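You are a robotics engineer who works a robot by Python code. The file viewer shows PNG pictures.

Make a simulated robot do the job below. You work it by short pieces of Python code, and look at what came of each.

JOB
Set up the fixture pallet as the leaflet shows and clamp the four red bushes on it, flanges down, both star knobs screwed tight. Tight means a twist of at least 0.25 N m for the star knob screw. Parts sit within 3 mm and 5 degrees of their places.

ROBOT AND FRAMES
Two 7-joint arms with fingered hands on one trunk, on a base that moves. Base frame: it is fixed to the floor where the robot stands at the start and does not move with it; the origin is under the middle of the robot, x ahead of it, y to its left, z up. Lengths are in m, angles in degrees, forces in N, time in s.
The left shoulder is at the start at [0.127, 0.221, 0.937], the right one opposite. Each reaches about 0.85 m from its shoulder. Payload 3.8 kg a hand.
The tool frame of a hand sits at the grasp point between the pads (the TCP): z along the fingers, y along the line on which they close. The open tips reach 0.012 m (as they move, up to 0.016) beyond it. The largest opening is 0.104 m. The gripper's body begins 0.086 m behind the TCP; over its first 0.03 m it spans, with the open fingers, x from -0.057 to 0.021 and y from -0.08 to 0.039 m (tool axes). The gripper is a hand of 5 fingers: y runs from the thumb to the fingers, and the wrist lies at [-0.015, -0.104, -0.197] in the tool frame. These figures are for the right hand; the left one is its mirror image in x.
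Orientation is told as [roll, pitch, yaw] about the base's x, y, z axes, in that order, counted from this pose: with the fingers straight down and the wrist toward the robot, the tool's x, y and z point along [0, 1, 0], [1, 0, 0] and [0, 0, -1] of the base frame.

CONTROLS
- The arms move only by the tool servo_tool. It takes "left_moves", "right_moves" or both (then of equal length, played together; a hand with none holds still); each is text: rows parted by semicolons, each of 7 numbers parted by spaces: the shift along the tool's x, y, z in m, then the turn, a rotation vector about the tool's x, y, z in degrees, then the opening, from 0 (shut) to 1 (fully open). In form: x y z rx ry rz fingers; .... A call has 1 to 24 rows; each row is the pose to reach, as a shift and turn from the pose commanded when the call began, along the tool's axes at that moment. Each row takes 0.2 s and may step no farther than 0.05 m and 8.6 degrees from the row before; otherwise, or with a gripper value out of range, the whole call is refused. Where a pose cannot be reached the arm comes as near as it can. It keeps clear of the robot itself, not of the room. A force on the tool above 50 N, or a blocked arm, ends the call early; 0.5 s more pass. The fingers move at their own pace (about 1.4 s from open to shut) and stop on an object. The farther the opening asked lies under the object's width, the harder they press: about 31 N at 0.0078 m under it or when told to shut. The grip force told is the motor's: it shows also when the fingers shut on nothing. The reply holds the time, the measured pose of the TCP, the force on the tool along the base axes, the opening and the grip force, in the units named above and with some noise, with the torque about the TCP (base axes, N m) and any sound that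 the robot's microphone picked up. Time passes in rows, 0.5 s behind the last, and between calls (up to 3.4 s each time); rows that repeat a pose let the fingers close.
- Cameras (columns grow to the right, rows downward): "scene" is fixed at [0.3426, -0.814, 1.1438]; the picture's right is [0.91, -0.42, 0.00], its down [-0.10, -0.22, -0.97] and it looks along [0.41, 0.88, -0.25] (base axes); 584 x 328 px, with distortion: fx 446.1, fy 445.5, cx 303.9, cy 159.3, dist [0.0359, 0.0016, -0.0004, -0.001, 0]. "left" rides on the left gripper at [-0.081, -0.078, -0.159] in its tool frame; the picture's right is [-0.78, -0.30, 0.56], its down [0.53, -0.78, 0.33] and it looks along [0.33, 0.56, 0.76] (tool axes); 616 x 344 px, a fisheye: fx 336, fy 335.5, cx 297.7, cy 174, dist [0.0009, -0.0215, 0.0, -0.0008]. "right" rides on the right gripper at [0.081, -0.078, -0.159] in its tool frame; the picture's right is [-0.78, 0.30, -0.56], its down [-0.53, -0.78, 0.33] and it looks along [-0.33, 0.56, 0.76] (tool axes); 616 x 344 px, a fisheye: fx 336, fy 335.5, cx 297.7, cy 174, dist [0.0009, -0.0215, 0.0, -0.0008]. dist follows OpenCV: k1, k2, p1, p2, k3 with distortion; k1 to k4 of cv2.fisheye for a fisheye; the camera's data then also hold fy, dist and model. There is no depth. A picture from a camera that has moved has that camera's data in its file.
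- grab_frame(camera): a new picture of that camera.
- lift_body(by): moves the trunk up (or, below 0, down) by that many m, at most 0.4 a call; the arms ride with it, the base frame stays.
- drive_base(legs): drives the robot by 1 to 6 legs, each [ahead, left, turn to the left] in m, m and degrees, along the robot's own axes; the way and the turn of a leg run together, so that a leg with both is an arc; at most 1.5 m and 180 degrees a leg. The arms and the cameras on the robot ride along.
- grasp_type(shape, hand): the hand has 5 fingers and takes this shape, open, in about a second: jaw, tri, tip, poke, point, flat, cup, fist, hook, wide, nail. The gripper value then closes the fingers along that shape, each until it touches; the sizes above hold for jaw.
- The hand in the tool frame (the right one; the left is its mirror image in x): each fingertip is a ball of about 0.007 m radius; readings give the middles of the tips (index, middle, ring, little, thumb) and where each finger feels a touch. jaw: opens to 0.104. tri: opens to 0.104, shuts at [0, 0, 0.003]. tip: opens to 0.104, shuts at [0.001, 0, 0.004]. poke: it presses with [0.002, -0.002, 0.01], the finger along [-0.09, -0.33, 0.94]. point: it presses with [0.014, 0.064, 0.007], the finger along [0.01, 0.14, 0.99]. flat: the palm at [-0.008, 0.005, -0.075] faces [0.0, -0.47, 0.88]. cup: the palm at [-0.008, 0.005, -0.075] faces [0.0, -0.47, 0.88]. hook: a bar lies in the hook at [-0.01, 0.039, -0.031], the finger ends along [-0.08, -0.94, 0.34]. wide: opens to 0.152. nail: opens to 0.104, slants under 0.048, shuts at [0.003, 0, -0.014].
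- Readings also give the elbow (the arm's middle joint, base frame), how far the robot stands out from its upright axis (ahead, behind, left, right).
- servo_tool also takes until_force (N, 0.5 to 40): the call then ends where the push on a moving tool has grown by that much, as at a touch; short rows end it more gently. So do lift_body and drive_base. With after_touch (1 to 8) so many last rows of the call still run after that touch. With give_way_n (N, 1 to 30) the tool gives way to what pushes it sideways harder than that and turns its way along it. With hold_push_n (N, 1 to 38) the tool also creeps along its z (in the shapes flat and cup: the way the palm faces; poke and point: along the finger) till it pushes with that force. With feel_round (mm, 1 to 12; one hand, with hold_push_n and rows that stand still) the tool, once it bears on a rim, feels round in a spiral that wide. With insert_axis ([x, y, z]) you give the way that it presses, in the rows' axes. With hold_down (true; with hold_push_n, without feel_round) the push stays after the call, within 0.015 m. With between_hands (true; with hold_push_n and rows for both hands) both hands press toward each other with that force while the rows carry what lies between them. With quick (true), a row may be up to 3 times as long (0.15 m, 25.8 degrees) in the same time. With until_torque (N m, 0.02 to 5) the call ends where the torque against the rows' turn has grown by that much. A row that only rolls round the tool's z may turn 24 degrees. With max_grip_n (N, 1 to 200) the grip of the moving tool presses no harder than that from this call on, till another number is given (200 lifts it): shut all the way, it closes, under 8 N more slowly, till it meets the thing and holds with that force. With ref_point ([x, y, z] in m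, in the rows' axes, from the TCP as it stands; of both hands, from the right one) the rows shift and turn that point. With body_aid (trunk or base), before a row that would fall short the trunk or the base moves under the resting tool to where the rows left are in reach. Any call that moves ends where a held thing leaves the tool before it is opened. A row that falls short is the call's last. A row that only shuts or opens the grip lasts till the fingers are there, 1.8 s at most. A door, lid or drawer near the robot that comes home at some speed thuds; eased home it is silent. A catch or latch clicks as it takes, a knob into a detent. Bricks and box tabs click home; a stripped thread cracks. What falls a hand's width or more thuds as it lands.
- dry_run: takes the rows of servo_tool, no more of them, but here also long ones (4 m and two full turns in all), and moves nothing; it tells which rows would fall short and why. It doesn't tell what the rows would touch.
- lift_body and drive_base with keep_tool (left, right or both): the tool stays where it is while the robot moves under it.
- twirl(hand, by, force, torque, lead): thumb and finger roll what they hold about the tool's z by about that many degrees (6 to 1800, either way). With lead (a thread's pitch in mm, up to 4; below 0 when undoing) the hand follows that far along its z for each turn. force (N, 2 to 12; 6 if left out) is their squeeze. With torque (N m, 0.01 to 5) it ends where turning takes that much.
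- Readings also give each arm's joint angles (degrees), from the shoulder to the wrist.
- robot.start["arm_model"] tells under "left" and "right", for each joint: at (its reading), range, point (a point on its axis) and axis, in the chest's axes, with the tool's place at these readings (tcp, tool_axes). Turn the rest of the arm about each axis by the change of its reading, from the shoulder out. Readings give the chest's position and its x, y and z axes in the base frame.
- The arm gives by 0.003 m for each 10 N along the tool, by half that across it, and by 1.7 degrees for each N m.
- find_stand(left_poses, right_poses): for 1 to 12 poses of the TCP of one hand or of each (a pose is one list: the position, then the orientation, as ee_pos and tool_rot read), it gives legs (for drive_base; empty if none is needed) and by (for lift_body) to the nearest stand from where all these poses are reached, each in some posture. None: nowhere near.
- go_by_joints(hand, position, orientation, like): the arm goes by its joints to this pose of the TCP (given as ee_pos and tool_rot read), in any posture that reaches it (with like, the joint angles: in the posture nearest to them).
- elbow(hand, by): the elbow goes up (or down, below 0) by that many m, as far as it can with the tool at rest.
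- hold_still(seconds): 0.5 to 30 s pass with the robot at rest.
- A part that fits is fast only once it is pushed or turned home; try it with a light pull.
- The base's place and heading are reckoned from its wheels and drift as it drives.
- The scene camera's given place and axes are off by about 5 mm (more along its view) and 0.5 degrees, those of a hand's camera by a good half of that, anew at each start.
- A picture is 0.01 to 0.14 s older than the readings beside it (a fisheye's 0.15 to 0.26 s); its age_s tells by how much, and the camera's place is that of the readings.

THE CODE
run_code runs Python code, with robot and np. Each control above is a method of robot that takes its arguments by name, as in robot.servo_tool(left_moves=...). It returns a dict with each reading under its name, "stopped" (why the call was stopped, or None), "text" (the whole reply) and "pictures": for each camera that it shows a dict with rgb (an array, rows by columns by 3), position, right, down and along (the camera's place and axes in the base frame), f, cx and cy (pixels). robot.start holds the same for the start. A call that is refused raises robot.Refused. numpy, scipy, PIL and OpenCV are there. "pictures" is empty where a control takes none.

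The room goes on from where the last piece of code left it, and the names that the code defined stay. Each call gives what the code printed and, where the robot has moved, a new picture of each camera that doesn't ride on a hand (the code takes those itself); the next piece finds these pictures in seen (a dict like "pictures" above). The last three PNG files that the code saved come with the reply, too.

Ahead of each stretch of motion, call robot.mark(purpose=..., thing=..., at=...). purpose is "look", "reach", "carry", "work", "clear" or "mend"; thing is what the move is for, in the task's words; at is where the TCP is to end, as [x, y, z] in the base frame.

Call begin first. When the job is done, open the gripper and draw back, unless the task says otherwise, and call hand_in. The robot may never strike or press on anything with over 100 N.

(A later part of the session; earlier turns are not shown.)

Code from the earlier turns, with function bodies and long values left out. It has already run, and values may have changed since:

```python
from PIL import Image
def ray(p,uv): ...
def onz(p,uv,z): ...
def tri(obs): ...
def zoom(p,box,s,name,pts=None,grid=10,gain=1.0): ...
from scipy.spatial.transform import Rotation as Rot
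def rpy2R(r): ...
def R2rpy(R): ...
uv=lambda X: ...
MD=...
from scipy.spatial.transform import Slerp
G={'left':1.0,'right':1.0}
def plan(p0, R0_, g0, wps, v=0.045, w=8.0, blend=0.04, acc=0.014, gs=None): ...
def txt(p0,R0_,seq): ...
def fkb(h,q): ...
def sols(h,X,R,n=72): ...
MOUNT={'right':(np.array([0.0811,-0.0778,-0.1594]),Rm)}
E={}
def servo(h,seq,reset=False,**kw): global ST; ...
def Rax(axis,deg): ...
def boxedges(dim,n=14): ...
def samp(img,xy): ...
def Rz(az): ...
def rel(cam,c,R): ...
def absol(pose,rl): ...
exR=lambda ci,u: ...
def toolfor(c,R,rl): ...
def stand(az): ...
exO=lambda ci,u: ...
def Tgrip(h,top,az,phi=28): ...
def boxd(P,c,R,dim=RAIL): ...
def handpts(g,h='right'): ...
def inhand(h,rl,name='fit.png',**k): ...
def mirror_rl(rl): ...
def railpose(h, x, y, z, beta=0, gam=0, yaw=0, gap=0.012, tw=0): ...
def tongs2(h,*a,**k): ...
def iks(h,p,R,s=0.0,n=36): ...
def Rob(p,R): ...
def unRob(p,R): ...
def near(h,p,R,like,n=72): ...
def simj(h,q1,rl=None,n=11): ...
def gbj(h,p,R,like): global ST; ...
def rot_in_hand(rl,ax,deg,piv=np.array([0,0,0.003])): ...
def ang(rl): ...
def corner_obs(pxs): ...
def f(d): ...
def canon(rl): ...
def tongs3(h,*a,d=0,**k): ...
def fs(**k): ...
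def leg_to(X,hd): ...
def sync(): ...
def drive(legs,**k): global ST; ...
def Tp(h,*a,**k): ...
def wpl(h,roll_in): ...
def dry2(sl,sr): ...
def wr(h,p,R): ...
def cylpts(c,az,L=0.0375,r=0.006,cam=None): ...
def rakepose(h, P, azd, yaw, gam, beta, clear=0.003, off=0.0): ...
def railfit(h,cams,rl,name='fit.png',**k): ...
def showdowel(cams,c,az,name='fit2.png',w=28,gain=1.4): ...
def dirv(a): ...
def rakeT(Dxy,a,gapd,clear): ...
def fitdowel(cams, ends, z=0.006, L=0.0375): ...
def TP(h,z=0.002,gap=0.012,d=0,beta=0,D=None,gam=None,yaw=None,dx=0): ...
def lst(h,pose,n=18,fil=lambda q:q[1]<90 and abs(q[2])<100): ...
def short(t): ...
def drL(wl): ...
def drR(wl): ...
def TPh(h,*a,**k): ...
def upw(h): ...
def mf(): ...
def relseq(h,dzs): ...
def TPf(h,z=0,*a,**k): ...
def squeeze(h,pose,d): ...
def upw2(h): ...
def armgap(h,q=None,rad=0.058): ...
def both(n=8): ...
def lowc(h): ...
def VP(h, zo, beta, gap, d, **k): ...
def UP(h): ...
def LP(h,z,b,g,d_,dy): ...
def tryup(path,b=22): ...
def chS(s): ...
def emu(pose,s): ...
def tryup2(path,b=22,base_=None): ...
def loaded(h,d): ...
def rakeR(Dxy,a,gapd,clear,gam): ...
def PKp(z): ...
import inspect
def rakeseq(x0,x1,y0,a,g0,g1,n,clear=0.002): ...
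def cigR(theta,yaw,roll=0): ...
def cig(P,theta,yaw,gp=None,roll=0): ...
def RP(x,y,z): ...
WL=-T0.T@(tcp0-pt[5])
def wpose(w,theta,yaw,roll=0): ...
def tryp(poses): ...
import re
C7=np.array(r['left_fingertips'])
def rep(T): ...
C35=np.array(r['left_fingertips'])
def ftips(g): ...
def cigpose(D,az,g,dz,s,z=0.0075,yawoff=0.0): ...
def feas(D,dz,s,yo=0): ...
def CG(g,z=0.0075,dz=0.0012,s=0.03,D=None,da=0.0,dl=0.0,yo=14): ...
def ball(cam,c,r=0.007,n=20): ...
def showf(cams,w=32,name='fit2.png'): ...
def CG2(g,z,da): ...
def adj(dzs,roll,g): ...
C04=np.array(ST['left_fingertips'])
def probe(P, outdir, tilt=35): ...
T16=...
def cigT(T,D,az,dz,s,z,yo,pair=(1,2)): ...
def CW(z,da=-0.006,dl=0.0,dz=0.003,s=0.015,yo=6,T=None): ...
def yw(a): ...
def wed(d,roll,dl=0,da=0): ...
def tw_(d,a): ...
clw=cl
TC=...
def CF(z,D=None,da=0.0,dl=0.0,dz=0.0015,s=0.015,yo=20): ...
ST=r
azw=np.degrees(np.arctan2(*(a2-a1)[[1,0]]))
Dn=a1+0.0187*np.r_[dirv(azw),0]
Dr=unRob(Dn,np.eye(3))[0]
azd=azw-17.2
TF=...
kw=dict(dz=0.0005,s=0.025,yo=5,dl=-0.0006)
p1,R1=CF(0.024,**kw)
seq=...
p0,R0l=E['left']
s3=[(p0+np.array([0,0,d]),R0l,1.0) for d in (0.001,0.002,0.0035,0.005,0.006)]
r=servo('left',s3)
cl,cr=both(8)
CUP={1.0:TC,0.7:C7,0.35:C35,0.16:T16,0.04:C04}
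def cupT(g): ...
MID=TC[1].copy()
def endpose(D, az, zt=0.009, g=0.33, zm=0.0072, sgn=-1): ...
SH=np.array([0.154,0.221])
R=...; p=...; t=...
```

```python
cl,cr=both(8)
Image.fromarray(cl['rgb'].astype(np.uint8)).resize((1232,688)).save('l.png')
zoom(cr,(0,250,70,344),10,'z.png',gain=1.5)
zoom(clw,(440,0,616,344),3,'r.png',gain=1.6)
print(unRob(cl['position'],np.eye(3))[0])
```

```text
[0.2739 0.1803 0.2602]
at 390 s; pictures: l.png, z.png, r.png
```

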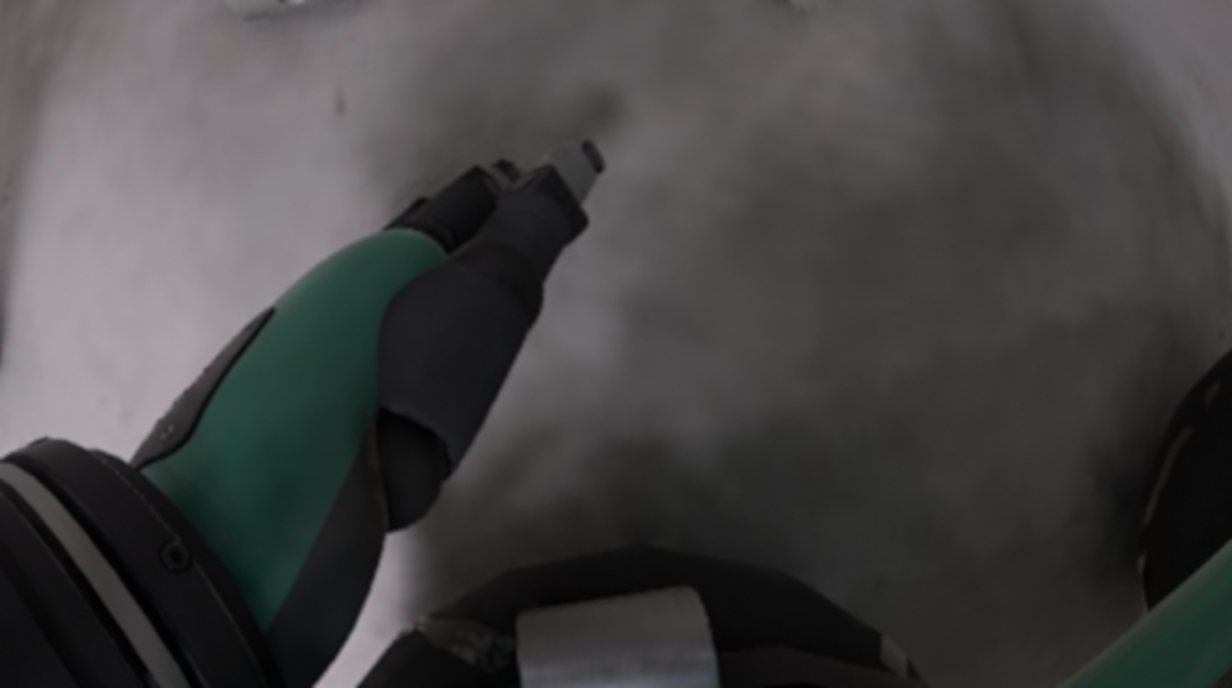

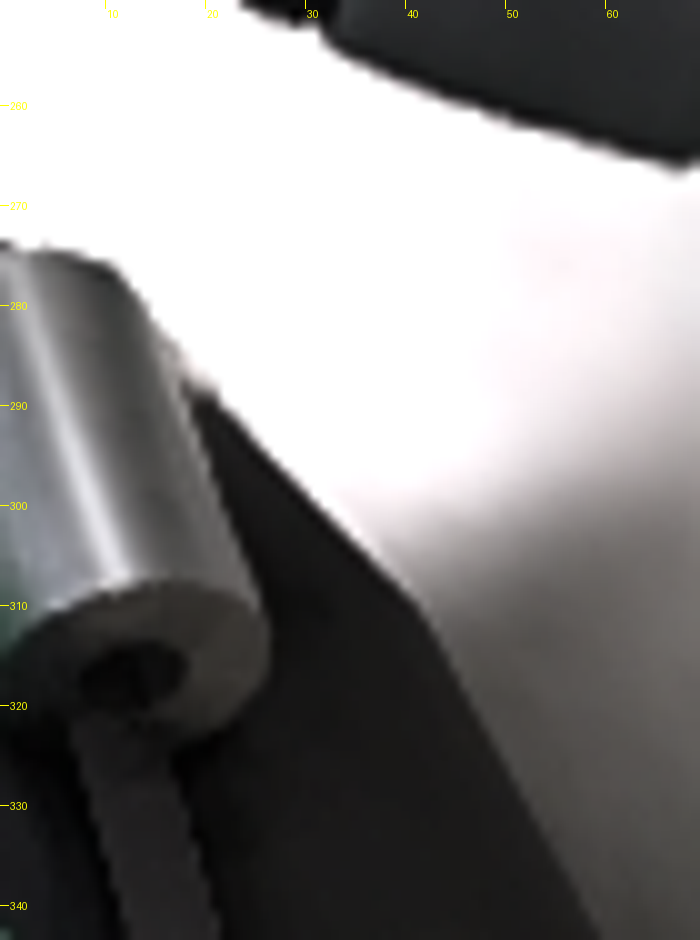

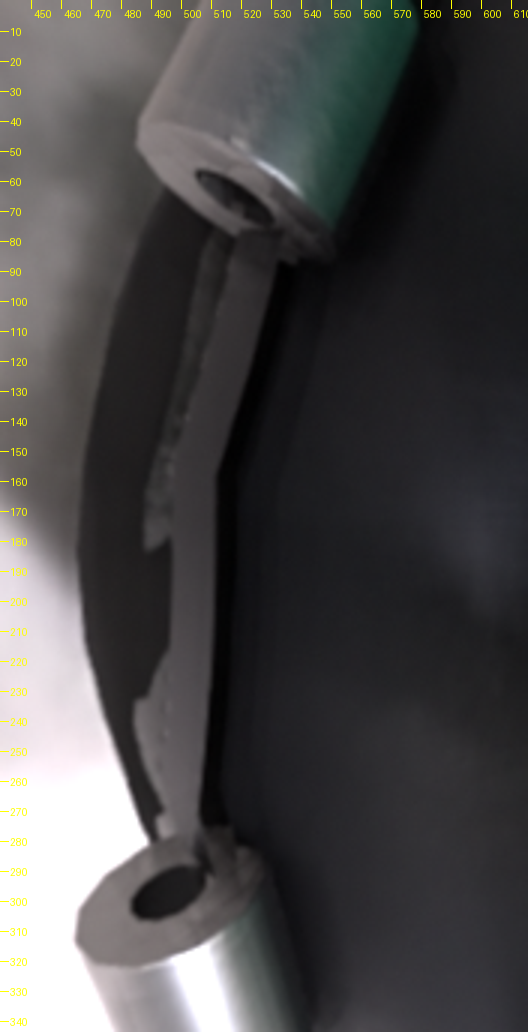

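```python
def torob(c,b):
    x,y,hd=b; Rr=Rz(hd); q=dict(c); q['position']=Rr.T@(c['position']-np.array([x,y,0]))
    for k in ('right','down','along'): q[k]=Rr.T@c[k]
    return q
bw=(0.17,0.0019,17.3); bn=ST['robot x, y, heading']
qw,ql,qr=torob(clw,bw),torob(cl,bn),torob(cr,bn)
print('B',tri([(qr,(12.5,317)),(ql,(357,332))])); XA=tri([(qw,(518,66)),(ql,(260,343)),(qr,(0,283))]); print('A',XA)
dA=np.linalg.norm(XA[0]-qw['position']); print(dA, 'diam',dA*76/336)
v=ray(qw,(496,297))[0]; print('second piece',qw['position']+v*dA*76/68)
for zz in (0.06,0.09,0.12): print(zz,[onz(qw,px,zz)[0][:2].round(3) for px in ((490,70),(475,120),(466,180),(470,225),(490,280))],[onz(ql,px,zz)[0][:2].round(3) for px in ((160,343),(215,308),(320,273),(400,290),(458,338))])
for zz in (0.2,0.22,0.24,0.25): print('chassis',zz,[onz(ql,px,zz)[0][:2].round(3) for px in ((532,343),(615,272))])
```

```text
B (array([0.2093, 0.1621, 0.1586]), [[-1.9, 0.5], [-0.9, -5.1]])
A (array([0.2127, 0.1951, 0.1583]), [[6.1, 2.7], [0.8, -5.1], [-0.1, -1.4]])
0.11679323230005402 diam 0.026417516829774123
second piece [0.1766 0.2655 0.1576]
0.06 [array([0.205, 0.175]), array([0.199, 0.207]), array([0.185, 0.241]), array([0.166, 0.264]), array([0.129, 0.288])] [array([0.159, 0.281]), array([0.182, 0.234]), array([0.193, 0.162]), array([0.166, 0.11 ]), array([0.106, 0.063])]
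0.09 [array([0.21 , 0.183]), array([0.205, 0.211]), array([0.193, 0.24 ]), array([0.177, 0.259]), array([0.146, 0.28 ])] [array([0.176, 0.266]), array([0.196, 0.226]), array([0.205, 0.165]), array([0.183, 0.121]), array([0.131, 0.081])]
0.12 [array([0.216, 0.192]), array([0.212, 0.214]), array([0.202, 0.239]), array([0.189, 0.254]), array([0.163, 0.271])] [array([0.193, 0.251]), array([0.209, 0.218]), array([0.217, 0.168]), array([0.199, 0.131]), array([0.156, 0.098])]
chassis 0.2 [array([0.209, 0.118]), array([0.214, 0.072])]
chassis 0.22 [array([0.23 , 0.139]), array([0.234, 0.108])]
chassis 0.24 [array([0.252, 0.16 ]), array([0.254, 0.144])]
chassis 0.25 [array([0.263, 0.17 ]), array([0.264, 0.162])]
at 390 s; pictures: none, as the robot has not moved
```

```python
CAMT=np.array([-0.081,-0.078,-0.159])
def camprobe(w,yaw,theta=30):
    R=cigR(theta,yaw); p=np.array(w)-R@WL
    ps=[Rob(p+np.array([0.08,0.0,0.02]),R)+(1.0,),Rob(p,R)+(1.0,)]
    t=robot.dry_run(left_moves=txt(*E['left'],ps))['text'].split('\n')[0]
    m=re.search(r'row ([\d, ]+) \(row \d+: ([^;]*); short by ([\d.]+)',t); print(w,yaw,'cam',(p+R@CAMT).round(3),'ok' if 'every row' in t else m.groups())
for w in ((0.31,0.1,0.32),(0.30,0.1,0.32),(0.30,0.15,0.28),(0.27,0.23,0.28)):
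    for yaw in (0,-90): camprobe(w,yaw)
pe=np.array([0.3239,0.3201,0.0659]); Re=rpy2R([-1.2,34.7,-9.6]) if len(inspect.signature(rpy2R).parameters)==1 else rpy2R(-1.2,34.7,-9.6)
q=dict(cl); q['position']=pe+Re@MOUNT['left'][0]; q['right'],q['down'],q['along']=MOUNT['left'][1]@Re.T; q=torob(q,bw)
for zz in (0.18,0.2,0.21,0.22): print(zz,[onz(q,px,zz)[0][:2].round(3) for px in ((574,0),(573,90),(560,210),(545,290),(525,343))])
```

```text
(0.31, 0.1, 0.32) 0 cam [0.314 0.004 0.274] ok
(0.31, 0.1, 0.32) -90 cam [0.214 0.096 0.274] ('2', "the arm would meet the robot's body", '0.045')
(0.3, 0.1, 0.32) 0 cam [0.304 0.004 0.274] ok
(0.3, 0.1, 0.32) -90 cam [0.204 0.096 0.274] ('2', "the arm would meet the robot's body", '0.055')
(0.3, 0.15, 0.28) 0 cam [0.304 0.054 0.234] ok
(0.3, 0.15, 0.28) -90 cam [0.204 0.146 0.234] ('2', "the arm would meet the robot's body", '0.022')
(0.27, 0.23, 0.28) 0 cam [0.274 0.134 0.234] ok
(0.27, 0.23, 0.28) -90 cam [0.174 0.226 0.234] ok
0.18 [array([0.208, 0.132]), array([0.201, 0.151]), array([0.191, 0.173]), array([0.182, 0.188]), array([0.176, 0.201])]
0.2 [array([0.216, 0.146]), array([0.211, 0.159]), array([0.204, 0.174]), array([0.198, 0.184]), array([0.193, 0.193])]
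0.21 [array([0.219, 0.153]), array([0.216, 0.163]), array([0.21 , 0.174]), array([0.206, 0.183]), array([0.202, 0.189])]
0.22 [array([0.223, 0.16 ]), array([0.22 , 0.167]), array([0.217, 0.175]), array([0.213, 0.181]), array([0.211, 0.185])]
at 390 s; pictures: scene
```

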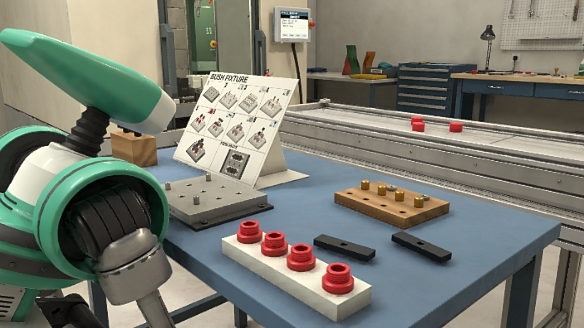

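```python
zoom(cr,(115,245,155,295),18,'z.png',gain=1.4)
def fork(D,a,z,dz=0.003,s=0.0): return cigT(TC,np.array(D[:2]),a,dz,s,z,0)
for y in (0.25,0.26):
    D=np.array([0.307,y])
    ps=[fork(D,azd+15,0.03),fork(D,azd+15,0.0085)]+[fork(D,azd+15+k*10,0.0085) for k in range(1,10)]
    print([ (wr('left',*q)[0][:2].round(3).tolist(),round(float(wr('left',*q)[1]),3)) for q in ps[1::2]])
    print(y,robot.dry_run(left_moves=txt(*E['left'],[Rob(*q)+(1.0,) for q in ps]))['text'].split('\n')[0][:300])
    for a in (90,100,110):
        p,R=endpose(D,a); ps=[Rob(p+np.array([0,0,0.03]),R)+(1.0,),Rob(p-np.array([0,0,0.002]),R)+(1.0,)]
        print('   ',a,wr('left',p,R),(p+R@CAMT).round(3),robot.dry_run(left_moves=txt(*E['left'],ps))['text'].split('\n')[0][:120])
```

```text
[([0.274, 0.287], 0.608), ([0.263, 0.274], 0.605), ([0.258, 0.257], 0.602), ([0.258, 0.24], 0.602), ([0.264, 0.224], 0.602)]
0.25 every row is in reach
    90 (array([0.2426, 0.2405, 0.264 ]), np.float64(0.61181882240034)) [0.247 0.147 0.212] every row is in reach
    100 (array([0.2452, 0.2294, 0.264 ]), np.float64(0.6119331481999225)) [0.266 0.139 0.212] every row is in reach
    110 (array([0.2497, 0.219 , 0.264 ]), np.float64(0.6125420948026188)) [0.286 0.133 0.212] every row is in reach
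[([0.274, 0.297], 0.609), ([0.263, 0.284], 0.606), ([0.258, 0.267], 0.603), ([0.258, 0.25], 0.602), ([0.264, 0.234], 0.603)]
0.26 every row is in reach
    90 (array([0.2426, 0.2505, 0.264 ]), np.float64(0.6122309573944326)) [0.247 0.157 0.212] every row is in reach
    100 (array([0.2452, 0.2394, 0.264 ]), np.float64(0.6121648406327554)) [0.266 0.149 0.212] every row is in reach
    110 (array([0.2497, 0.229 , 0.264 ]), np.float64(0.6126035137696738)) [0.286 0.143 0.212] every row is in reach
at 390 s; pictures: scene, z.png
```

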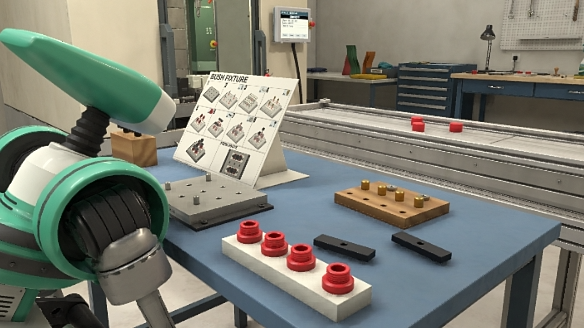

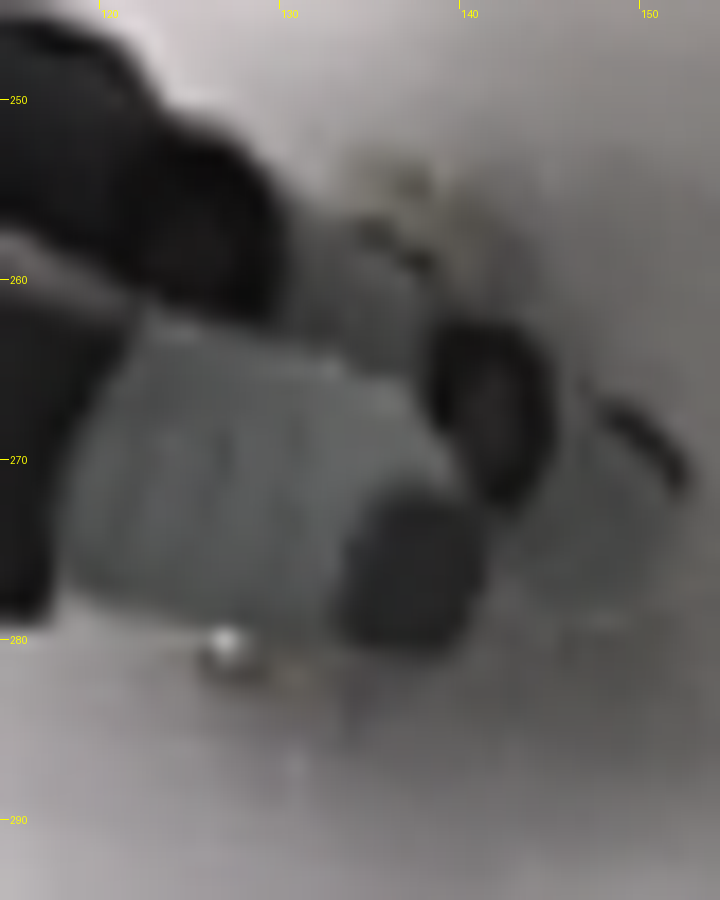

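```python
Dq=np.array([0.307,0.265])
ph,Rh=Rob(*fork(Dq,34+15,0.032))
p0,R0l=E['left']
seq=plan(p0,R0l,1.0,[(p0+[0,0,0.016],R0l,1.0),(ph,Rh,1.0)],v=0.03,acc=0.008,blend=0.008)
t=robot.dry_run(left_moves=txt(*E['left'],seq))['text'].split('\n')[0]; print(len(seq),t,[round(float((p+TF@R.T)[:,2].min()),3) for p,R,g in seq])
if 'every row' in t:
    robot.mark(purpose='mend',thing='dropped steel dowel (turn it on the floor)',at=[float(x) for x in ph])
    r=servo('left',seq); print(armgap('left'))
    r=robot.grasp_type(shape='cup',hand='left'); ST=r; G['left']=1.0; rep(np.array(r['left_fingertips']))
    cl,cr=both(10); showdowel((cl,cr),Dn,azw,w=35,gain=1.2)
```

```text
6 every row is in reach [0.022, 0.03, 0.03, 0.031, 0.032, 0.032]
t 391.2 left [0.3311 0.352  0.0989] [-19.1, 48.8, 48.7] F [0.7, 0.5, -0.9] T [0.02, 0.0, -0.01] gap 0.0003 grip 0.0 q [28.5, 28.9, -55.7, 47.8, 77.4, -23.8, 32.9] stopped: None
    left joints allow a turn about the tool's z of: [0.0, 0.0]
    meas-aim mm [ 0.6  0.6 -2.9] deg [-0.15  0.07  0.3 ] meas-chain [ 0.3  0.  -1.2]
0.048
[[-0.0193, 0.0966, -0.026], [0.0093, 0.1098, -0.0231], [0.0385, 0.1011, -0.0282], [0.0644, 0.0744, -0.0379], [-0.0545, 0.0415, -0.0357]]
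   len [np.float64(0.2664), np.float64(0.2762), np.float64(0.2672), np.float64(0.2446)] i-m 0.0316 m-r 0.0309 i-r 0.0580 r-l 0.0384
at 392 s; pictures: scene, fit2.png
```

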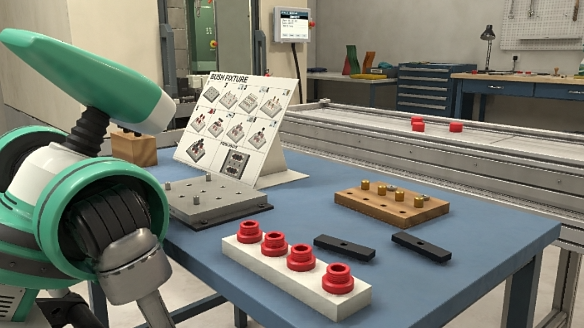

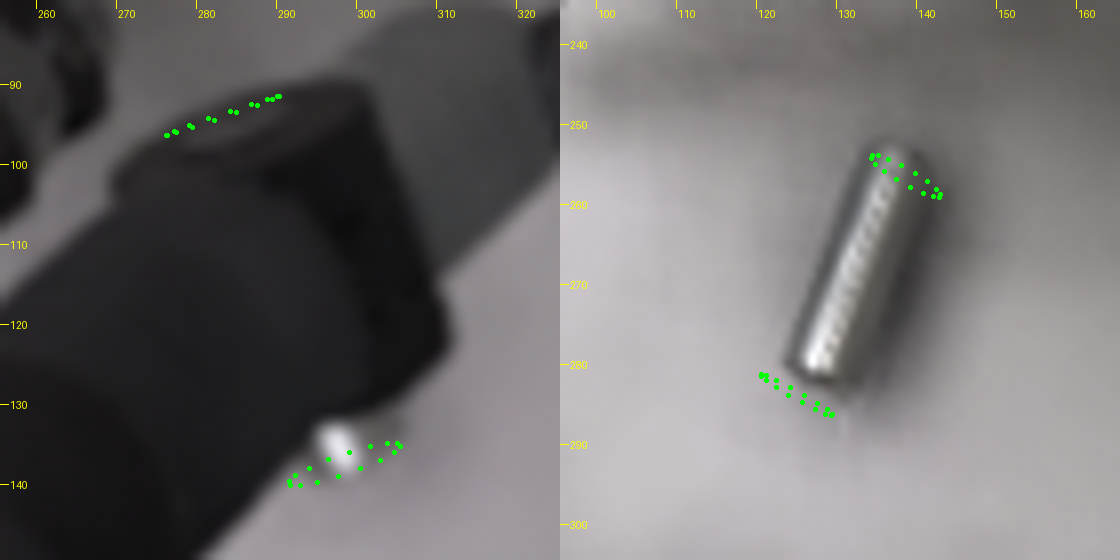

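```python
a1=onz(cr,(128.0,282.0),0.006)[0]; a2=onz(cr,(138.7,254.3),0.006)[0]; a3=onz(cl,(299.3,137.7),0.006)[0]
azw=np.degrees(np.arctan2(*(a2-a1)[[1,0]])); print(np.linalg.norm(a2-a1),azw-17.2,(a3-a1).round(4))
Dn=(a1+a2)/2+(a3-a1)*0.5; Dr=unRob(Dn,np.eye(3))[0]; print(Dr)
r=drive([[0.0,float(Dr[1]-0.265),0.0]])
Dr=unRob(Dn,np.eye(3))[0]; azd=azw-ST['robot x, y, heading'][2]; print(Dr,azd,armgap('left'),armgap('right'))
cl,cr=both(12); showf((cl,cr),w=35)
```

```text
0.03659604671979629 32.49227958773719 [-0.0042 -0.0014  0.    ]
[0.3066 0.2096 0.006 ]
t 393.4 [0.1548, 0.036, 17.2] [ 0.1585 -0.0114  0.    ] None F [-1.3, 0.2, -0.4] [0.9, 0.0, -2.5] out [0.473, 0.381, 0.413, 0.35]
[0.3152 0.2632 0.006 ] 32.49227958773719 0.048 0.015
finger 0 along 5.7 lat -39.4 z 48.6
finger 1 along 5.9 lat -13.3 z 30.7
finger 2 along -2.8 lat 15.7 z 34.7
finger 3 along -17.7 lat 43.6 z 53.5
at 393 s; pictures: scene, fit2.png
```

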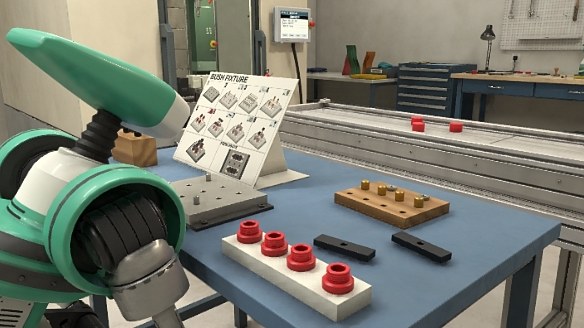

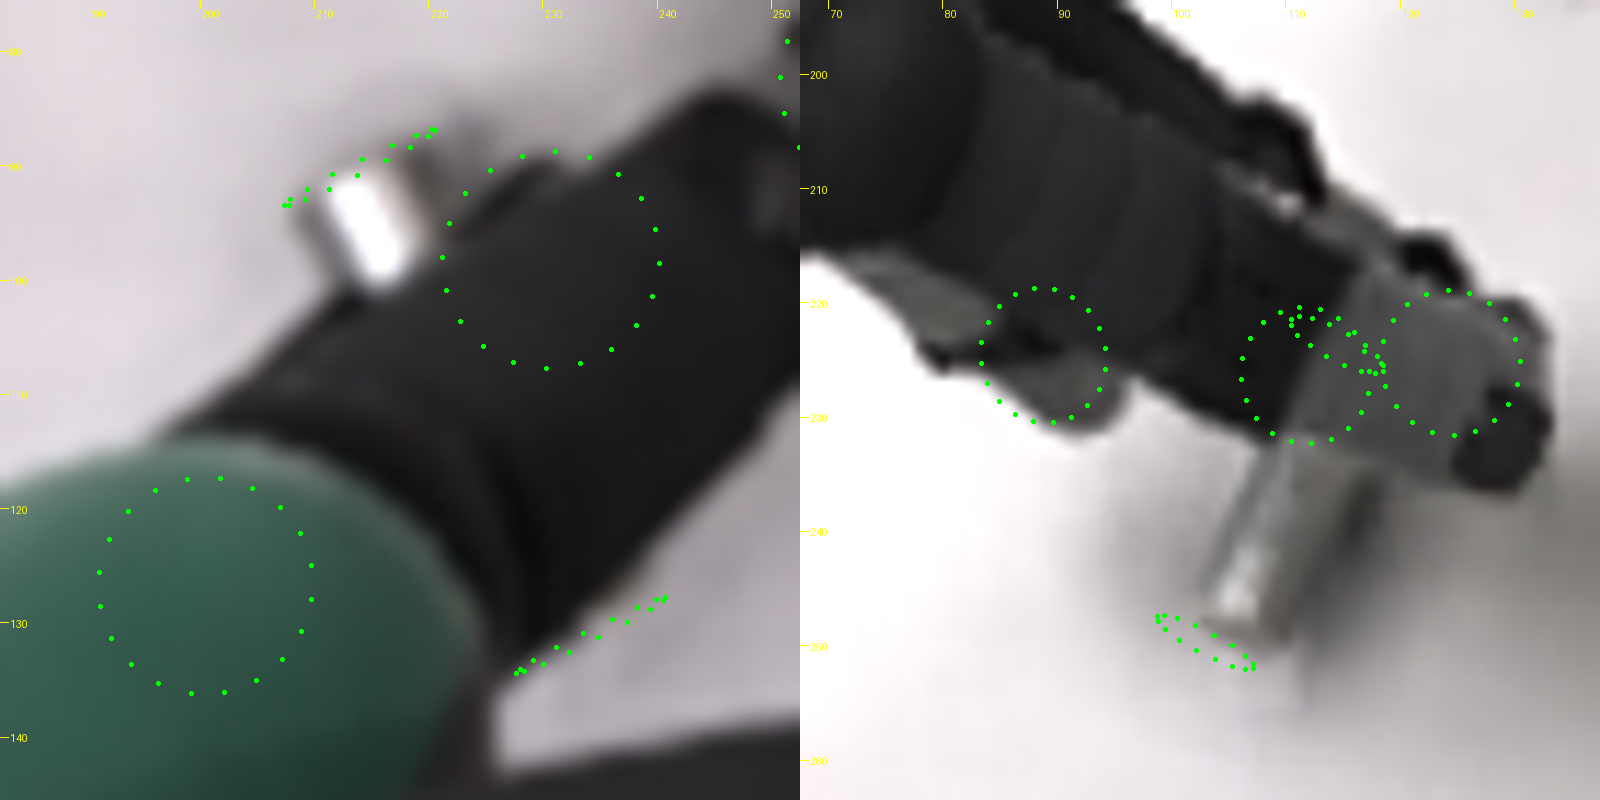

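```python
latw=np.r_[dirv(azw+90),0]; axw=np.r_[dirv(azw),0]
p0,R0l=E['left']; sh=-0.0015*latw-0.0015*axw
seq=[(p0+sh*f-np.array([0,0,d]),R0l,1.0) for f,d in ((0.5,0.004),(1,0.009),(1,0.014),(1,0.0175),(1,0.0195),(1,0.021),(1,0.022))]
robot.mark(purpose='mend',thing='dropped steel dowel (turn it on the floor)',at=[float(x) for x in seq[-1][0]])
r=servo('left',seq,until_force=2.5)
print(r.get('left_touch'),armgap('left'))
cl,cr=both(8); showf((cl,cr),w=35)
p0,R0l=E['left']; T=np.array(ST['left_fingertips']); piv=p0+R0l@(T[1]+T[2])/2
angs=np.cumsum([2,4,6]+[7]*10+[3])
turn=[(piv+Rz(a)@(p0-piv)+[0,0,0.0003],Rz(a)@R0l,1.0) for a in angs]
print(angs[-1],robot.dry_run(left_moves=txt(*E['left'],turn))['text'].split('\n')[0],[wr('left',*unRob(*q[:2]))[0].round(3) for q in turn[::4]])
```

```text
t 395.1 left [0.3472 0.2977 0.0769] [-19.2, 48.8, 48.4] F [0.1, 0.1, -0.3] T [-0.03, -0.02, -0.01] gap 0.06 grip 0.1 q [31.2, 20.6, -50.6, 32.6, 87.0, -24.5, 15.0] stopped: None
    left joints allow a turn about the tool's z of: [0.0, 0.0]
    meas-aim mm [ 0.1 -1.1 -2. ] deg [-0.03  0.02 -0.05] meas-chain [ 0.1 -1.1 -2. ]
None 0.044
finger 0 along 3.8 lat -43.0 z 26.1
finger 1 along 4.0 lat -17.0 z 8.2
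finger 2 along -4.6 lat 12.1 z 12.1
finger 3 along -19.6 lat 40.0 z 30.9
85 every row is in reach [array([0.277, 0.293, 0.277]), array([0.268, 0.275, 0.277]), array([0.267, 0.25 , 0.277]), array([0.278, 0.228, 0.277])]
at 395 s; pictures: scene, fit2.png
```

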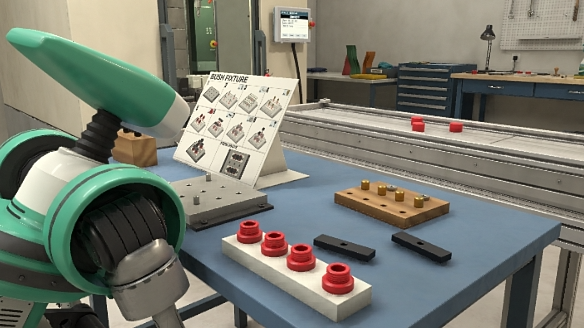

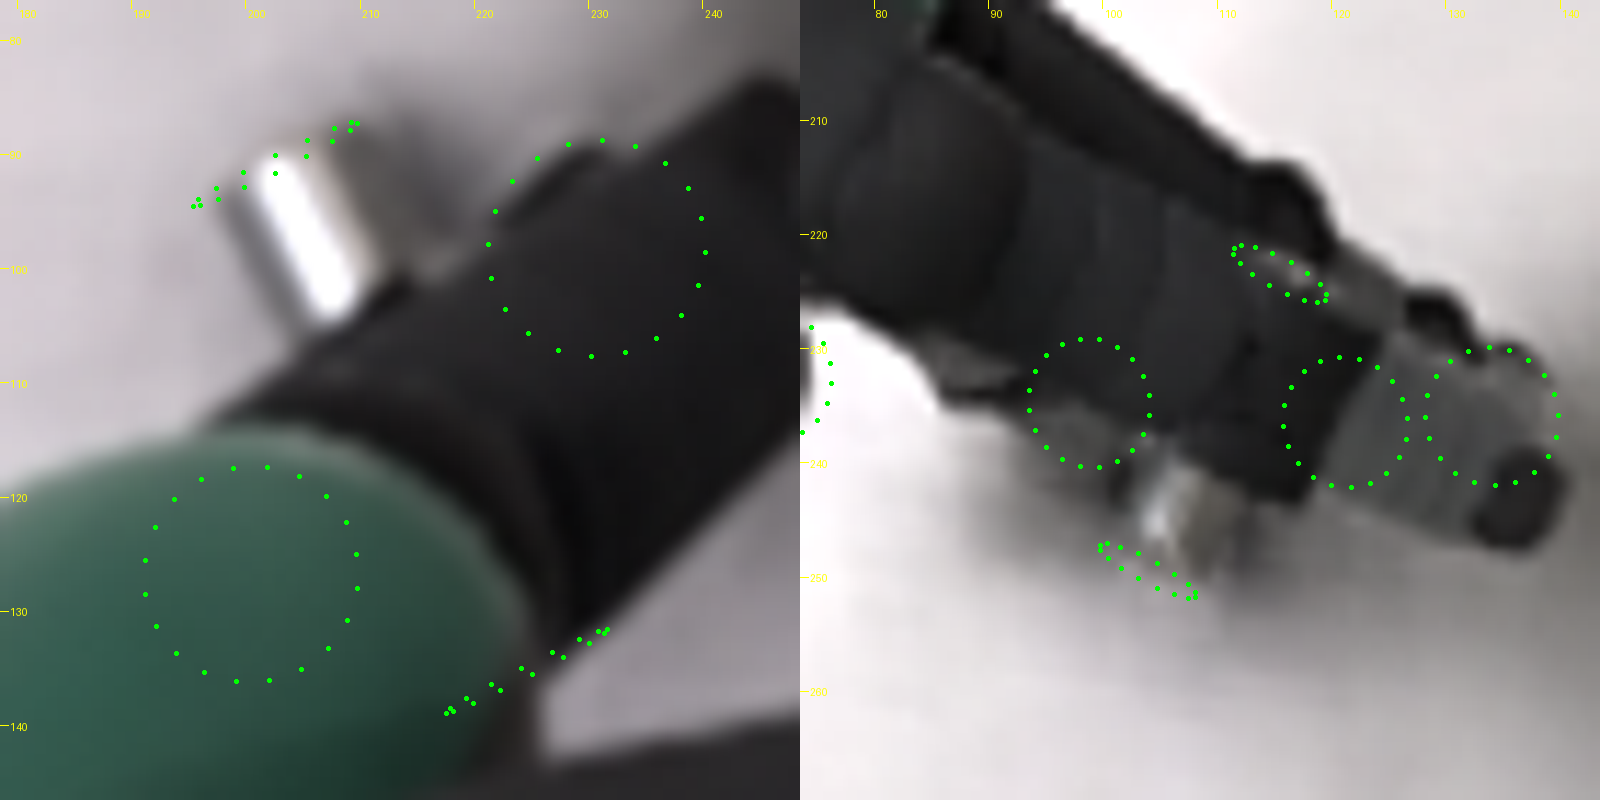

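```python
mid=p0+R0l@T[1]; nrm=np.cross([0,0,1.],R0l@(T[2]-T[1])); nrm/=np.linalg.norm(nrm)
def tp(a):
    Rr_=Rax(nrm,min(3.0,a/4)); p=mid+Rr_@(p0-mid); R=Rr_@R0l
    return (piv+Rz(a)@(p-piv)+[0,0,0.0003],Rz(a)@R,1.0)
turn=[tp(a) for a in angs]
print(((turn[-1][0]+T@turn[-1][1].T)[:,2]*1000).round(1),[wr('left',*unRob(*q[:2]))[0].round(3) for q in turn[::4]])
t=robot.dry_run(left_moves=txt(*E['left'],turn))['text'].split('\n')[0]; print(t)
if 'every row' in t:
    robot.mark(purpose='mend',thing='dropped steel dowel (turn it on the floor)',at=[float(x) for x in turn[-1][0]])
    r=servo('left',turn+[turn[-1]]*2)
    print(r.get('left_touch'),armgap('left'))
    cl,cr=both(10); azw+=68; Dn=piv*[1,1,0]+[0,0,0.006]; showf((cl,cr),w=45)
```

```text
[27.7  8.5 10.8 27.9 83.4] [array([0.276, 0.295, 0.276]), array([0.254, 0.278, 0.273]), array([0.253, 0.247, 0.273]), array([0.267, 0.219, 0.273])]
every row is in reach
t 398.8 left [0.4558 0.3385 0.0773] [-23.6, 47.5, 130.1] F [0.4, -1.1, 0.3] T [-0.02, -0.01, 0.02] gap 0.06 grip 0.1 q [36.1, 17.5, -74.3, 35.1, 145.6, 17.2, 56.9] stopped: None
    left_mean force: [-0.08, 0.49, 0.12]
    left joints allow a turn about the tool's z of: [0.0, -10.0]
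    meas-aim mm [-0.8  1.2 -0.6] deg [ 0.19  0.07 -0.07] meas-chain [ 0.5 -0.5 -1. ]
None 0.035
finger 0 along 16.1 lat -35.4 z 25.9
finger 1 along 8.2 lat -12.6 z 8.5
finger 2 along -8.4 lat 13.7 z 10.2
finger 3 along -31.5 lat 36.8 z 27.3
at 399 s; pictures: scene, fit2.png
```

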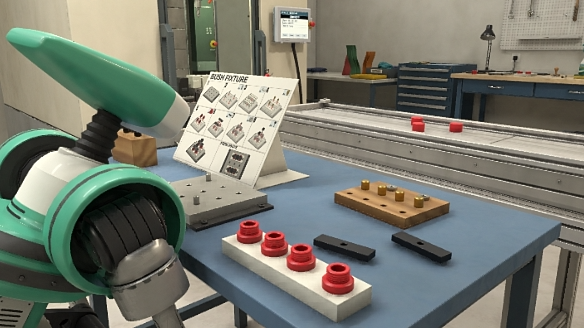

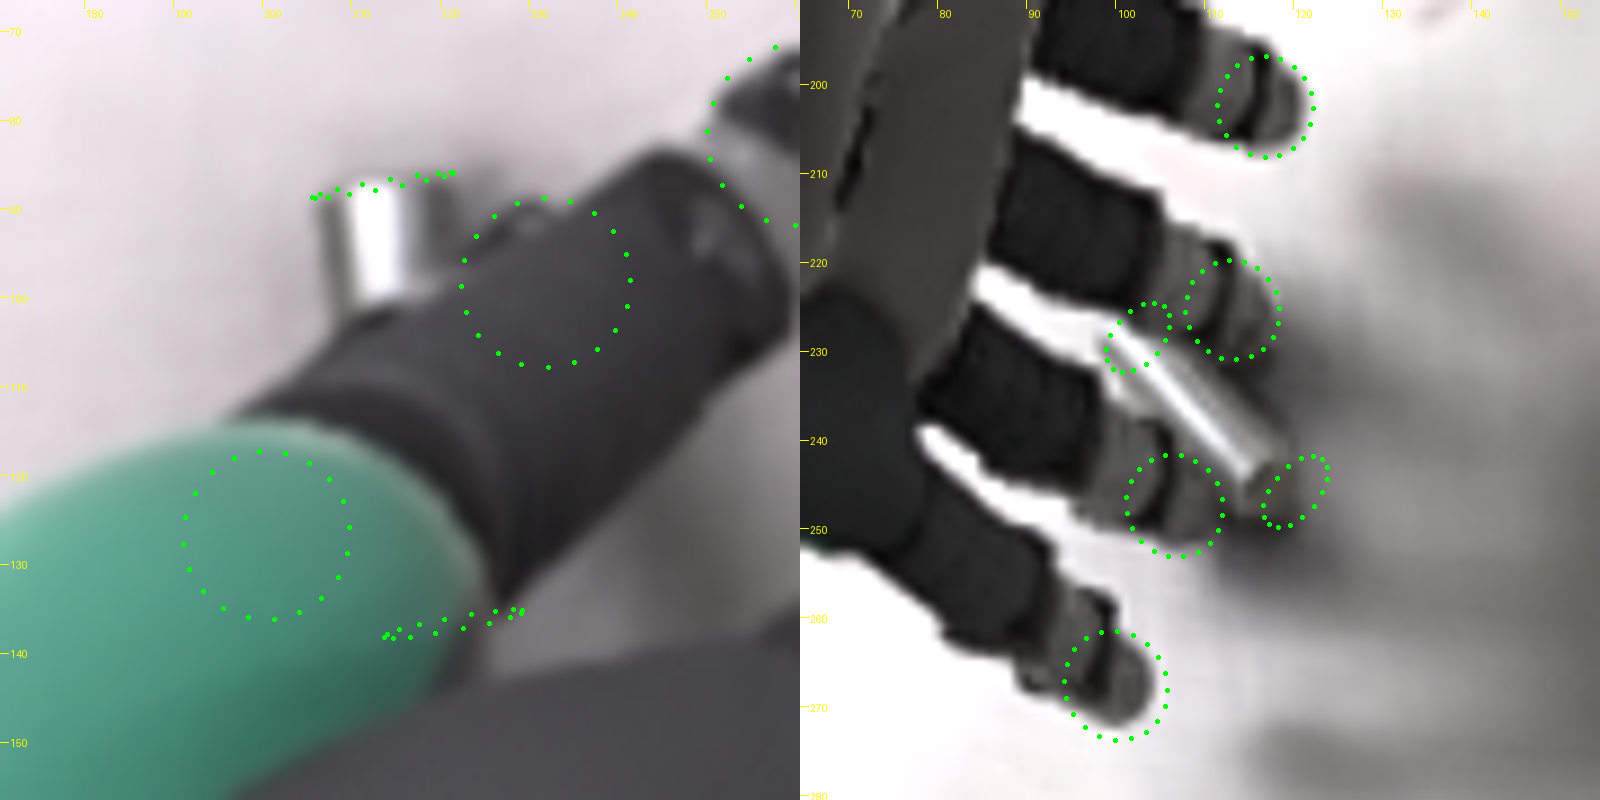

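```python
Dr=unRob(Dn,np.eye(3))[0]; azd=azw-ST['robot x, y, heading'][2]; print(Dr,azd)
def EP(dz=0.0,**k):
    p,R=endpose(Dn,azw,**k); return p+np.array([0,0,dz]),R
p0,R0l=E['left']; piv=Dn.copy()
pa=piv+Rz(-10)@(p0-piv)+[0,0,0.002]; Ra=Rz(-10)@R0l
pb=piv+Rz(-14)@(p0-piv)+[0,0,0.018]; Rb=Rz(-14)@R0l
ph,Rh=EP(0.018)
sl=Slerp([0,1],Rot.from_matrix([Rb,Rh])); mb=pb+Rb@MID; mh=ph+Rh@MID
n=13; tt=np.cumsum(np.minimum(1,np.minimum(np.arange(1,n+1),np.arange(n,0,-1))/2.0)); tt/=tt[-1]
seq=[(pa,Ra,1.0),((pa+pb)/2,Rz(-12)@R0l,1.0),(pb,Rb,1.0)]+[((mb*(1-t)+mh*t)-sl(t).as_matrix()@MID,sl(t).as_matrix(),1.0) for t in tt]
seq[0]=(piv+Rz(-7)@(p0-piv)+[0,0,0.001],Rz(-7)@R0l,1.0)
print([round(float((p+TC@R.T)[:,2].min()),3) for p,R,g in seq],[wr('left',*unRob(*q[:2]))[0].round(3) for q in seq[::3]])
t=robot.dry_run(left_moves=txt(*E['left'],seq+[EP(0.0)+(1.0,),EP(-0.002)+(1.0,)]))['text'].split('\n')[0]; print(t)
if 'every row' in t:
    robot.mark(purpose='mend',thing='dropped steel dowel',at=[float(x) for x in ph])
    r=servo('left',seq+[seq[-1]]*2)
    print(r.get('left_touch'),armgap('left')); rep(np.array(r['left_fingertips']))
    cl,cr=both(12); showf((cl,cr),w=45)
```

```text
[0.3162 0.2608 0.006 ] 100.49227958773717
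[0.009, 0.018, 0.026, 0.026, 0.026, 0.026, 0.026, 0.026, 0.026, 0.026, 0.026, 0.025, 0.025, 0.025, 0.025, 0.025] [array([0.264, 0.221, 0.273]), array([0.259, 0.227, 0.29 ]), array([0.256, 0.225, 0.287]), array([0.254, 0.227, 0.284]), array([0.253, 0.233, 0.283]), array([0.255, 0.24 , 0.282])]
left hand would fall short: row 11, 12, 13, 14, 15, 16, 17, 18 (row 11: joint 3, 5 at its end (1 is at the shoulder); short by 0.009 m and 8.0 degrees; another posture of the arm reaches the last pose; with body_aid the robot looks for a place from which the rows are in reach)
at 399 s; pictures: scene
```

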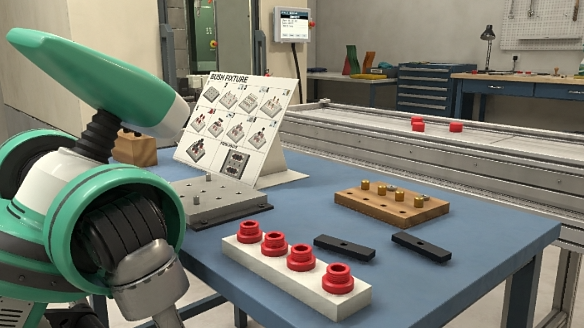

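```python
Q,El,mg=sols('left',ph,Rh)
m=(np.abs(Q[:,1]-15)<40)&(Q[:,2]<10)&(Q[:,2]>-90)
for q,g_ in list(zip(Q[m],mg[m]))[::3]: print(q.round(0),round(g_))
def swing(amid,n1=10,n2=4):
    Rm_=Rz(amid)@R0l; out=seq[:3]
    for t in np.cumsum(np.minimum(1,np.arange(1,n1+1)/2.0)); 
    return out
```

```text
Traceback (most recent call last):
  File "code225", line 6
    for t in np.cumsum(np.minimum(1,np.arange(1,n1+1)/2.0)); 
                                                           ^
SyntaxError: invalid syntax
at 399 s; pictures: none, as the robot has not moved
```

```python
Q,El,mg=sols('left',ph,Rh)
m=(np.abs(Q[:,1]-15)<40)&(Q[:,2]<10)&(Q[:,2]>-90)
for q,g_ in list(zip(Q[m],mg[m]))[::3]: print(q.round(0),round(g_))
def swing(amid,n=16):
    Rm_=Rz(amid)@R0l; a1_=abs(amid+14); a2_=np.degrees(Rot.from_matrix(Rm_.T@Rh).magnitude())
    sl=Slerp([0,a1_/(a1_+a2_),1],Rot.from_matrix([Rb,Rm_,Rh]))
    tt=np.cumsum(np.minimum(1,np.minimum(np.arange(1,n+1),np.arange(n,0,-1))/2.0)); tt/=tt[-1]
    return seq[:3]+[((mb*(1-t)+mh*t)-sl(t).as_matrix()@MID+[0,0,0.006*np.sin(np.pi*t)],sl(t).as_matrix(),1.0) for t in tt],a1_+a2_
for amid in (-60,-80,-95):
    s_,tot=swing(amid); print(amid,round(tot),min(round(float((p+TC@R.T)[:,2].min()),3) for p,R,g in s_[2:]),[wr('left',*unRob(*q[:2]))[0][:2].round(3) for q in s_[::3]])
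    print(robot.dry_run(left_moves=txt(*E['left'],s_+[EP(0.0)+(1.0,),EP(-0.002)+(1.0,)]))['text'].split('\n')[0][:200])
```

```text
[ 17.   2.   0.  44.  -8. -23.  17.] 25
[ 18.   7. -13.  44.  -6. -24.  30.] 30
[ 20.  13. -28.  44.  -3. -24.  43.] 36
[ 23.  18. -42.  44.  -1. -24.  56.] 41
[ 28.  22. -58.  44.   2. -24.  69.] 42
[ 34.  24. -74.  44.   4. -24.  81.] 42
[ 17.  -2.  10.  44.  -9. -23.   9.] 21
-60 110 0.025 [array([0.264, 0.221]), array([0.258, 0.233]), array([0.254, 0.262]), array([0.261, 0.288]), array([0.265, 0.269]), array([0.261, 0.251]), array([0.255, 0.24 ])]
every row is in reach
-80 113 0.025 [array([0.264, 0.221]), array([0.258, 0.233]), array([0.254, 0.263]), array([0.262, 0.293]), array([0.277, 0.305]), array([0.269, 0.267]), array([0.255, 0.24 ])]
every row is in reach
-95 117 0.025 [array([0.264, 0.221]), array([0.258, 0.233]), array([0.254, 0.264]), array([0.263, 0.296]), array([0.285, 0.323]), array([0.28 , 0.286]), array([0.255, 0.24 ])]
every row is in reach
at 399 s; pictures: scene
```

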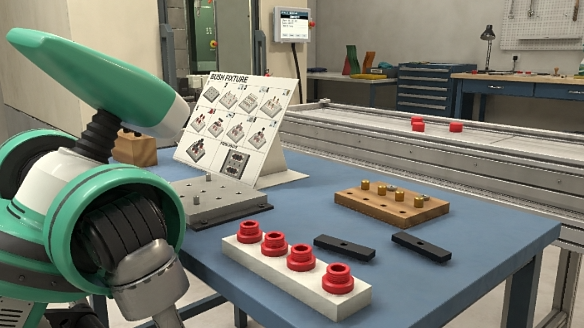

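```python
def trace(h,seq,q0=None,wts=np.array([2,2,1.2,1,0.6,0.6,0.6])):
    q=np.array(ST[h+'_joint angles'] if q0 is None else q0); out=[]
    for p,R,g in seq:
        Q,El,mg=sols(h,p,R,360); k=np.argmin((((Q-q)*wts)**2).sum(1)); q=Q[k]; out.append((q,mg[k]))
    return out
for amid in (-60,-80):
    s_,tot=swing(amid); print(amid)
    for q,g_ in trace('left',s_)[2::2]: print('  ',q.round(0),round(g_),armgap('left',q))
print(MD['left']['rg'])
```

```text
-60
   [ 35.  26. -78.  48. 151.  18.  42.] 13 0.036
   [ 35.  28. -79.  50. 149.  14.  35.] 15 0.036
   [ 36.  30. -81.  50. 148.   8.  25.] 16 0.034
   [ 39.  32. -86.  50. 141.   2.  22.] 23 0.029
   [  46.   32. -100.   50.  155.    3.    5.] 9 0.013
   [  55.   28. -121.   50.  162.    9.    3.] 2 -0.008
   [  46.   29. -101.   49.   14.  -15.  120.] 46 0.013
   [  46.   26. -103.   46.   11.  -20.  111.] 44 0.013
   [  45.   24. -103.   44.    8.  -23.  105.] 42 0.014
-80
   [ 35.  26. -78.  48. 151.  18.  42.] 13 0.036
   [ 35.  28. -79.  50. 149.  13.  35.] 15 0.036
   [ 36.  30. -81.  50. 148.   7.  24.] 16 0.034
   [ 39.  32. -86.  49. 141.   1.  21.] 23 0.029
   [ 41.  33. -88.  47. 135.  -6.  14.] 29 0.025
   [ 44.  33. -94.  46. 119.  -8.  21.] 44 0.017
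   [ 41.  31. -87.  48.  47. -12.  75.] 46 0.024
   [ 39.  28. -86.  47.  19. -19.  88.] 45 0.028
   [ 38.  25. -86.  44.   6. -24.  91.] 42 0.03
[[ -66.  170.]
 [ -23.  147.]
 [-147.  147.]
 [   2.  144.]
 [-164.  164.]
 [-115.  115.]
 [-172.  172.]]
at 399 s; pictures: none, as the robot has not moved
```

```python
s_,tot=swing(-95)
for q,g_ in trace('left',s_)[2::2]: print('  ',q.round(0),round(g_),armgap('left',q))
qa=trace('left',s_[:3])[-1][0]
ph2=ph+np.array([0,0,0.004])
Q,El,mg=sols('left',ph2,Rh,360); qb=Q[np.argmin(np.abs(Q-np.array([23,18,-42,44,-1,-24,56])).sum(1))]; print(qb)
for t in np.linspace(0,1,9):
    q=qa*(1-t)+qb*t; p,R,P_=fkb('left',q); pr,Rr=unRob(p,R); Tt=pr+TC@Rr.T
    print(round(t,2),'mid',Tt[1].round(3),'low',Tt[:,2].min().round(3),'thumb',Tt[4].round(3),'cam',(pr+Rr@CAMT).round(3),'wrist',unRob(P_[5],np.eye(3))[0].round(3),armgap('left',q))
```

```text
[ 35.  26. -78.  48. 151.  18.  42.] 13 0.036
   [ 35.  28. -79.  50. 149.  13.  34.] 15 0.036
   [ 36.  30. -81.  50. 148.   7.  23.] 16 0.034
   [ 39.  32. -86.  49. 144.   0.  16.] 20 0.029
   [ 41.  33. -88.  47. 135.  -7.  13.] 29 0.025
   [ 42.  32. -87.  43. 128. -15.   4.] 36 0.022
   [ 45.  32. -93.  45.  98. -12.  25.] 43 0.016
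   [ 41.  29. -87.  47.  30. -17.  78.] 45 0.025
   [ 39.  25. -87.  44.   6. -24.  92.] 42 0.029
[ 22.1296  18.6778 -42.0027  46.1108  -0.5875 -25.6808  55.8084]
0.0 mid [0.329 0.269 0.026] low 0.026 thumb [0.385 0.258 0.101] cam [0.358 0.265 0.273] wrist [0.26  0.228 0.29 ] 0.036
0.12 mid [0.36  0.24  0.032] low 0.032 thumb [0.406 0.219 0.112] cam [0.367 0.237 0.281] wrist [0.262 0.225 0.29 ] 0.04
0.25 mid [0.377 0.213 0.038] low 0.036 thumb [0.412 0.182 0.12 ] cam [0.369 0.21  0.287] wrist [0.263 0.224 0.29 ] 0.043
0.38 mid [0.382 0.194 0.042] low 0.038 thumb [0.405 0.153 0.124] cam [0.364 0.186 0.289] wrist [0.264 0.223 0.29 ] 0.046
0.5 mid [0.378 0.184 0.041] low 0.037 thumb [0.39  0.134 0.12 ] cam [0.353 0.165 0.287] wrist [0.264 0.224 0.289] 0.048
0.62 mid [0.37  0.187 0.037] low 0.035 thumb [0.369 0.128 0.111] cam [0.337 0.149 0.28 ] wrist [0.263 0.226 0.289] 0.05
0.75 mid [0.36  0.203 0.031] low 0.031 thumb [0.346 0.136 0.097] cam [0.317 0.141 0.268] wrist [0.262 0.23  0.288] 0.052
0.88 mid [0.354 0.231 0.028] low 0.028 thumb [0.326 0.158 0.082] cam [0.297 0.141 0.252] wrist [0.259 0.234 0.287] 0.053
1.0 mid [0.352 0.268 0.029] low 0.029 thumb [0.312 0.193 0.069] cam [0.276 0.149 0.234] wrist [0.255 0.24  0.286] 0.055
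at 399 s; pictures: none, as the robot has not moved
```

```python
robot.mark(purpose='mend',thing='dropped steel dowel',at=[float(x) for x in ph2])
r=servo('left',seq[:3])
r=gbj('left',ph2,Rh,qb)
print(r.get('left_touch'),armgap('left')); rep(np.array(r['left_fingertips']))
cl,cr=both(12); showf((cl,cr),w=50)
```

```text
t 399.8 left [0.4435 0.3198 0.0958] [-23.4, 47.3, 116.4] F [0.9, 0.7, 0.6] T [0.01, 0.05, -0.02] gap 0.06 grip 0.0 q [37.0, 26.4, -81.9, 49.0, 151.1, 18.8, 45.4] stopped: None
    left joints allow a turn about the tool's z of: [10.0, -10.0]
    meas-aim mm [-0.1  0.2  0.8] deg [0.12 0.1  0.02] meas-chain [ 0.6 -2.1 -0.6]
t 403.4 left [0.3224 0.3355 0.0625] [4.0, 29.5, 30.0] F [-0.2, -0.4, 0.3] T [0.05, 0.01, 0.02] gap 0.06 grip 0.2 q [21.4, 18.1, -39.7, 46.4, -0.8, -25.9, 53.8] stopped: None
None 0.056
[[-0.019, 0.0981, -0.0259], [0.0085, 0.1091, -0.0228], [0.038, 0.1007, -0.0285], [0.0638, 0.0763, -0.0382], [-0.0541, 0.0411, -0.0346]]
   len [np.float64(0.2675), np.float64(0.2759), np.float64(0.2667), np.float64(0.2457)] i-m 0.0298 m-r 0.0312 i-r 0.0571 r-l 0.0368
finger 0 along -29.0 lat -26.6 z 35.7
finger 1 along -1.0 lat -34.5 z 29.3
finger 2 along 27.8 lat -29.8 z 40.1
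finger 3 along 52.3 lat -13.2 z 62.1
at 403 s; pictures: scene, fit2.png
```

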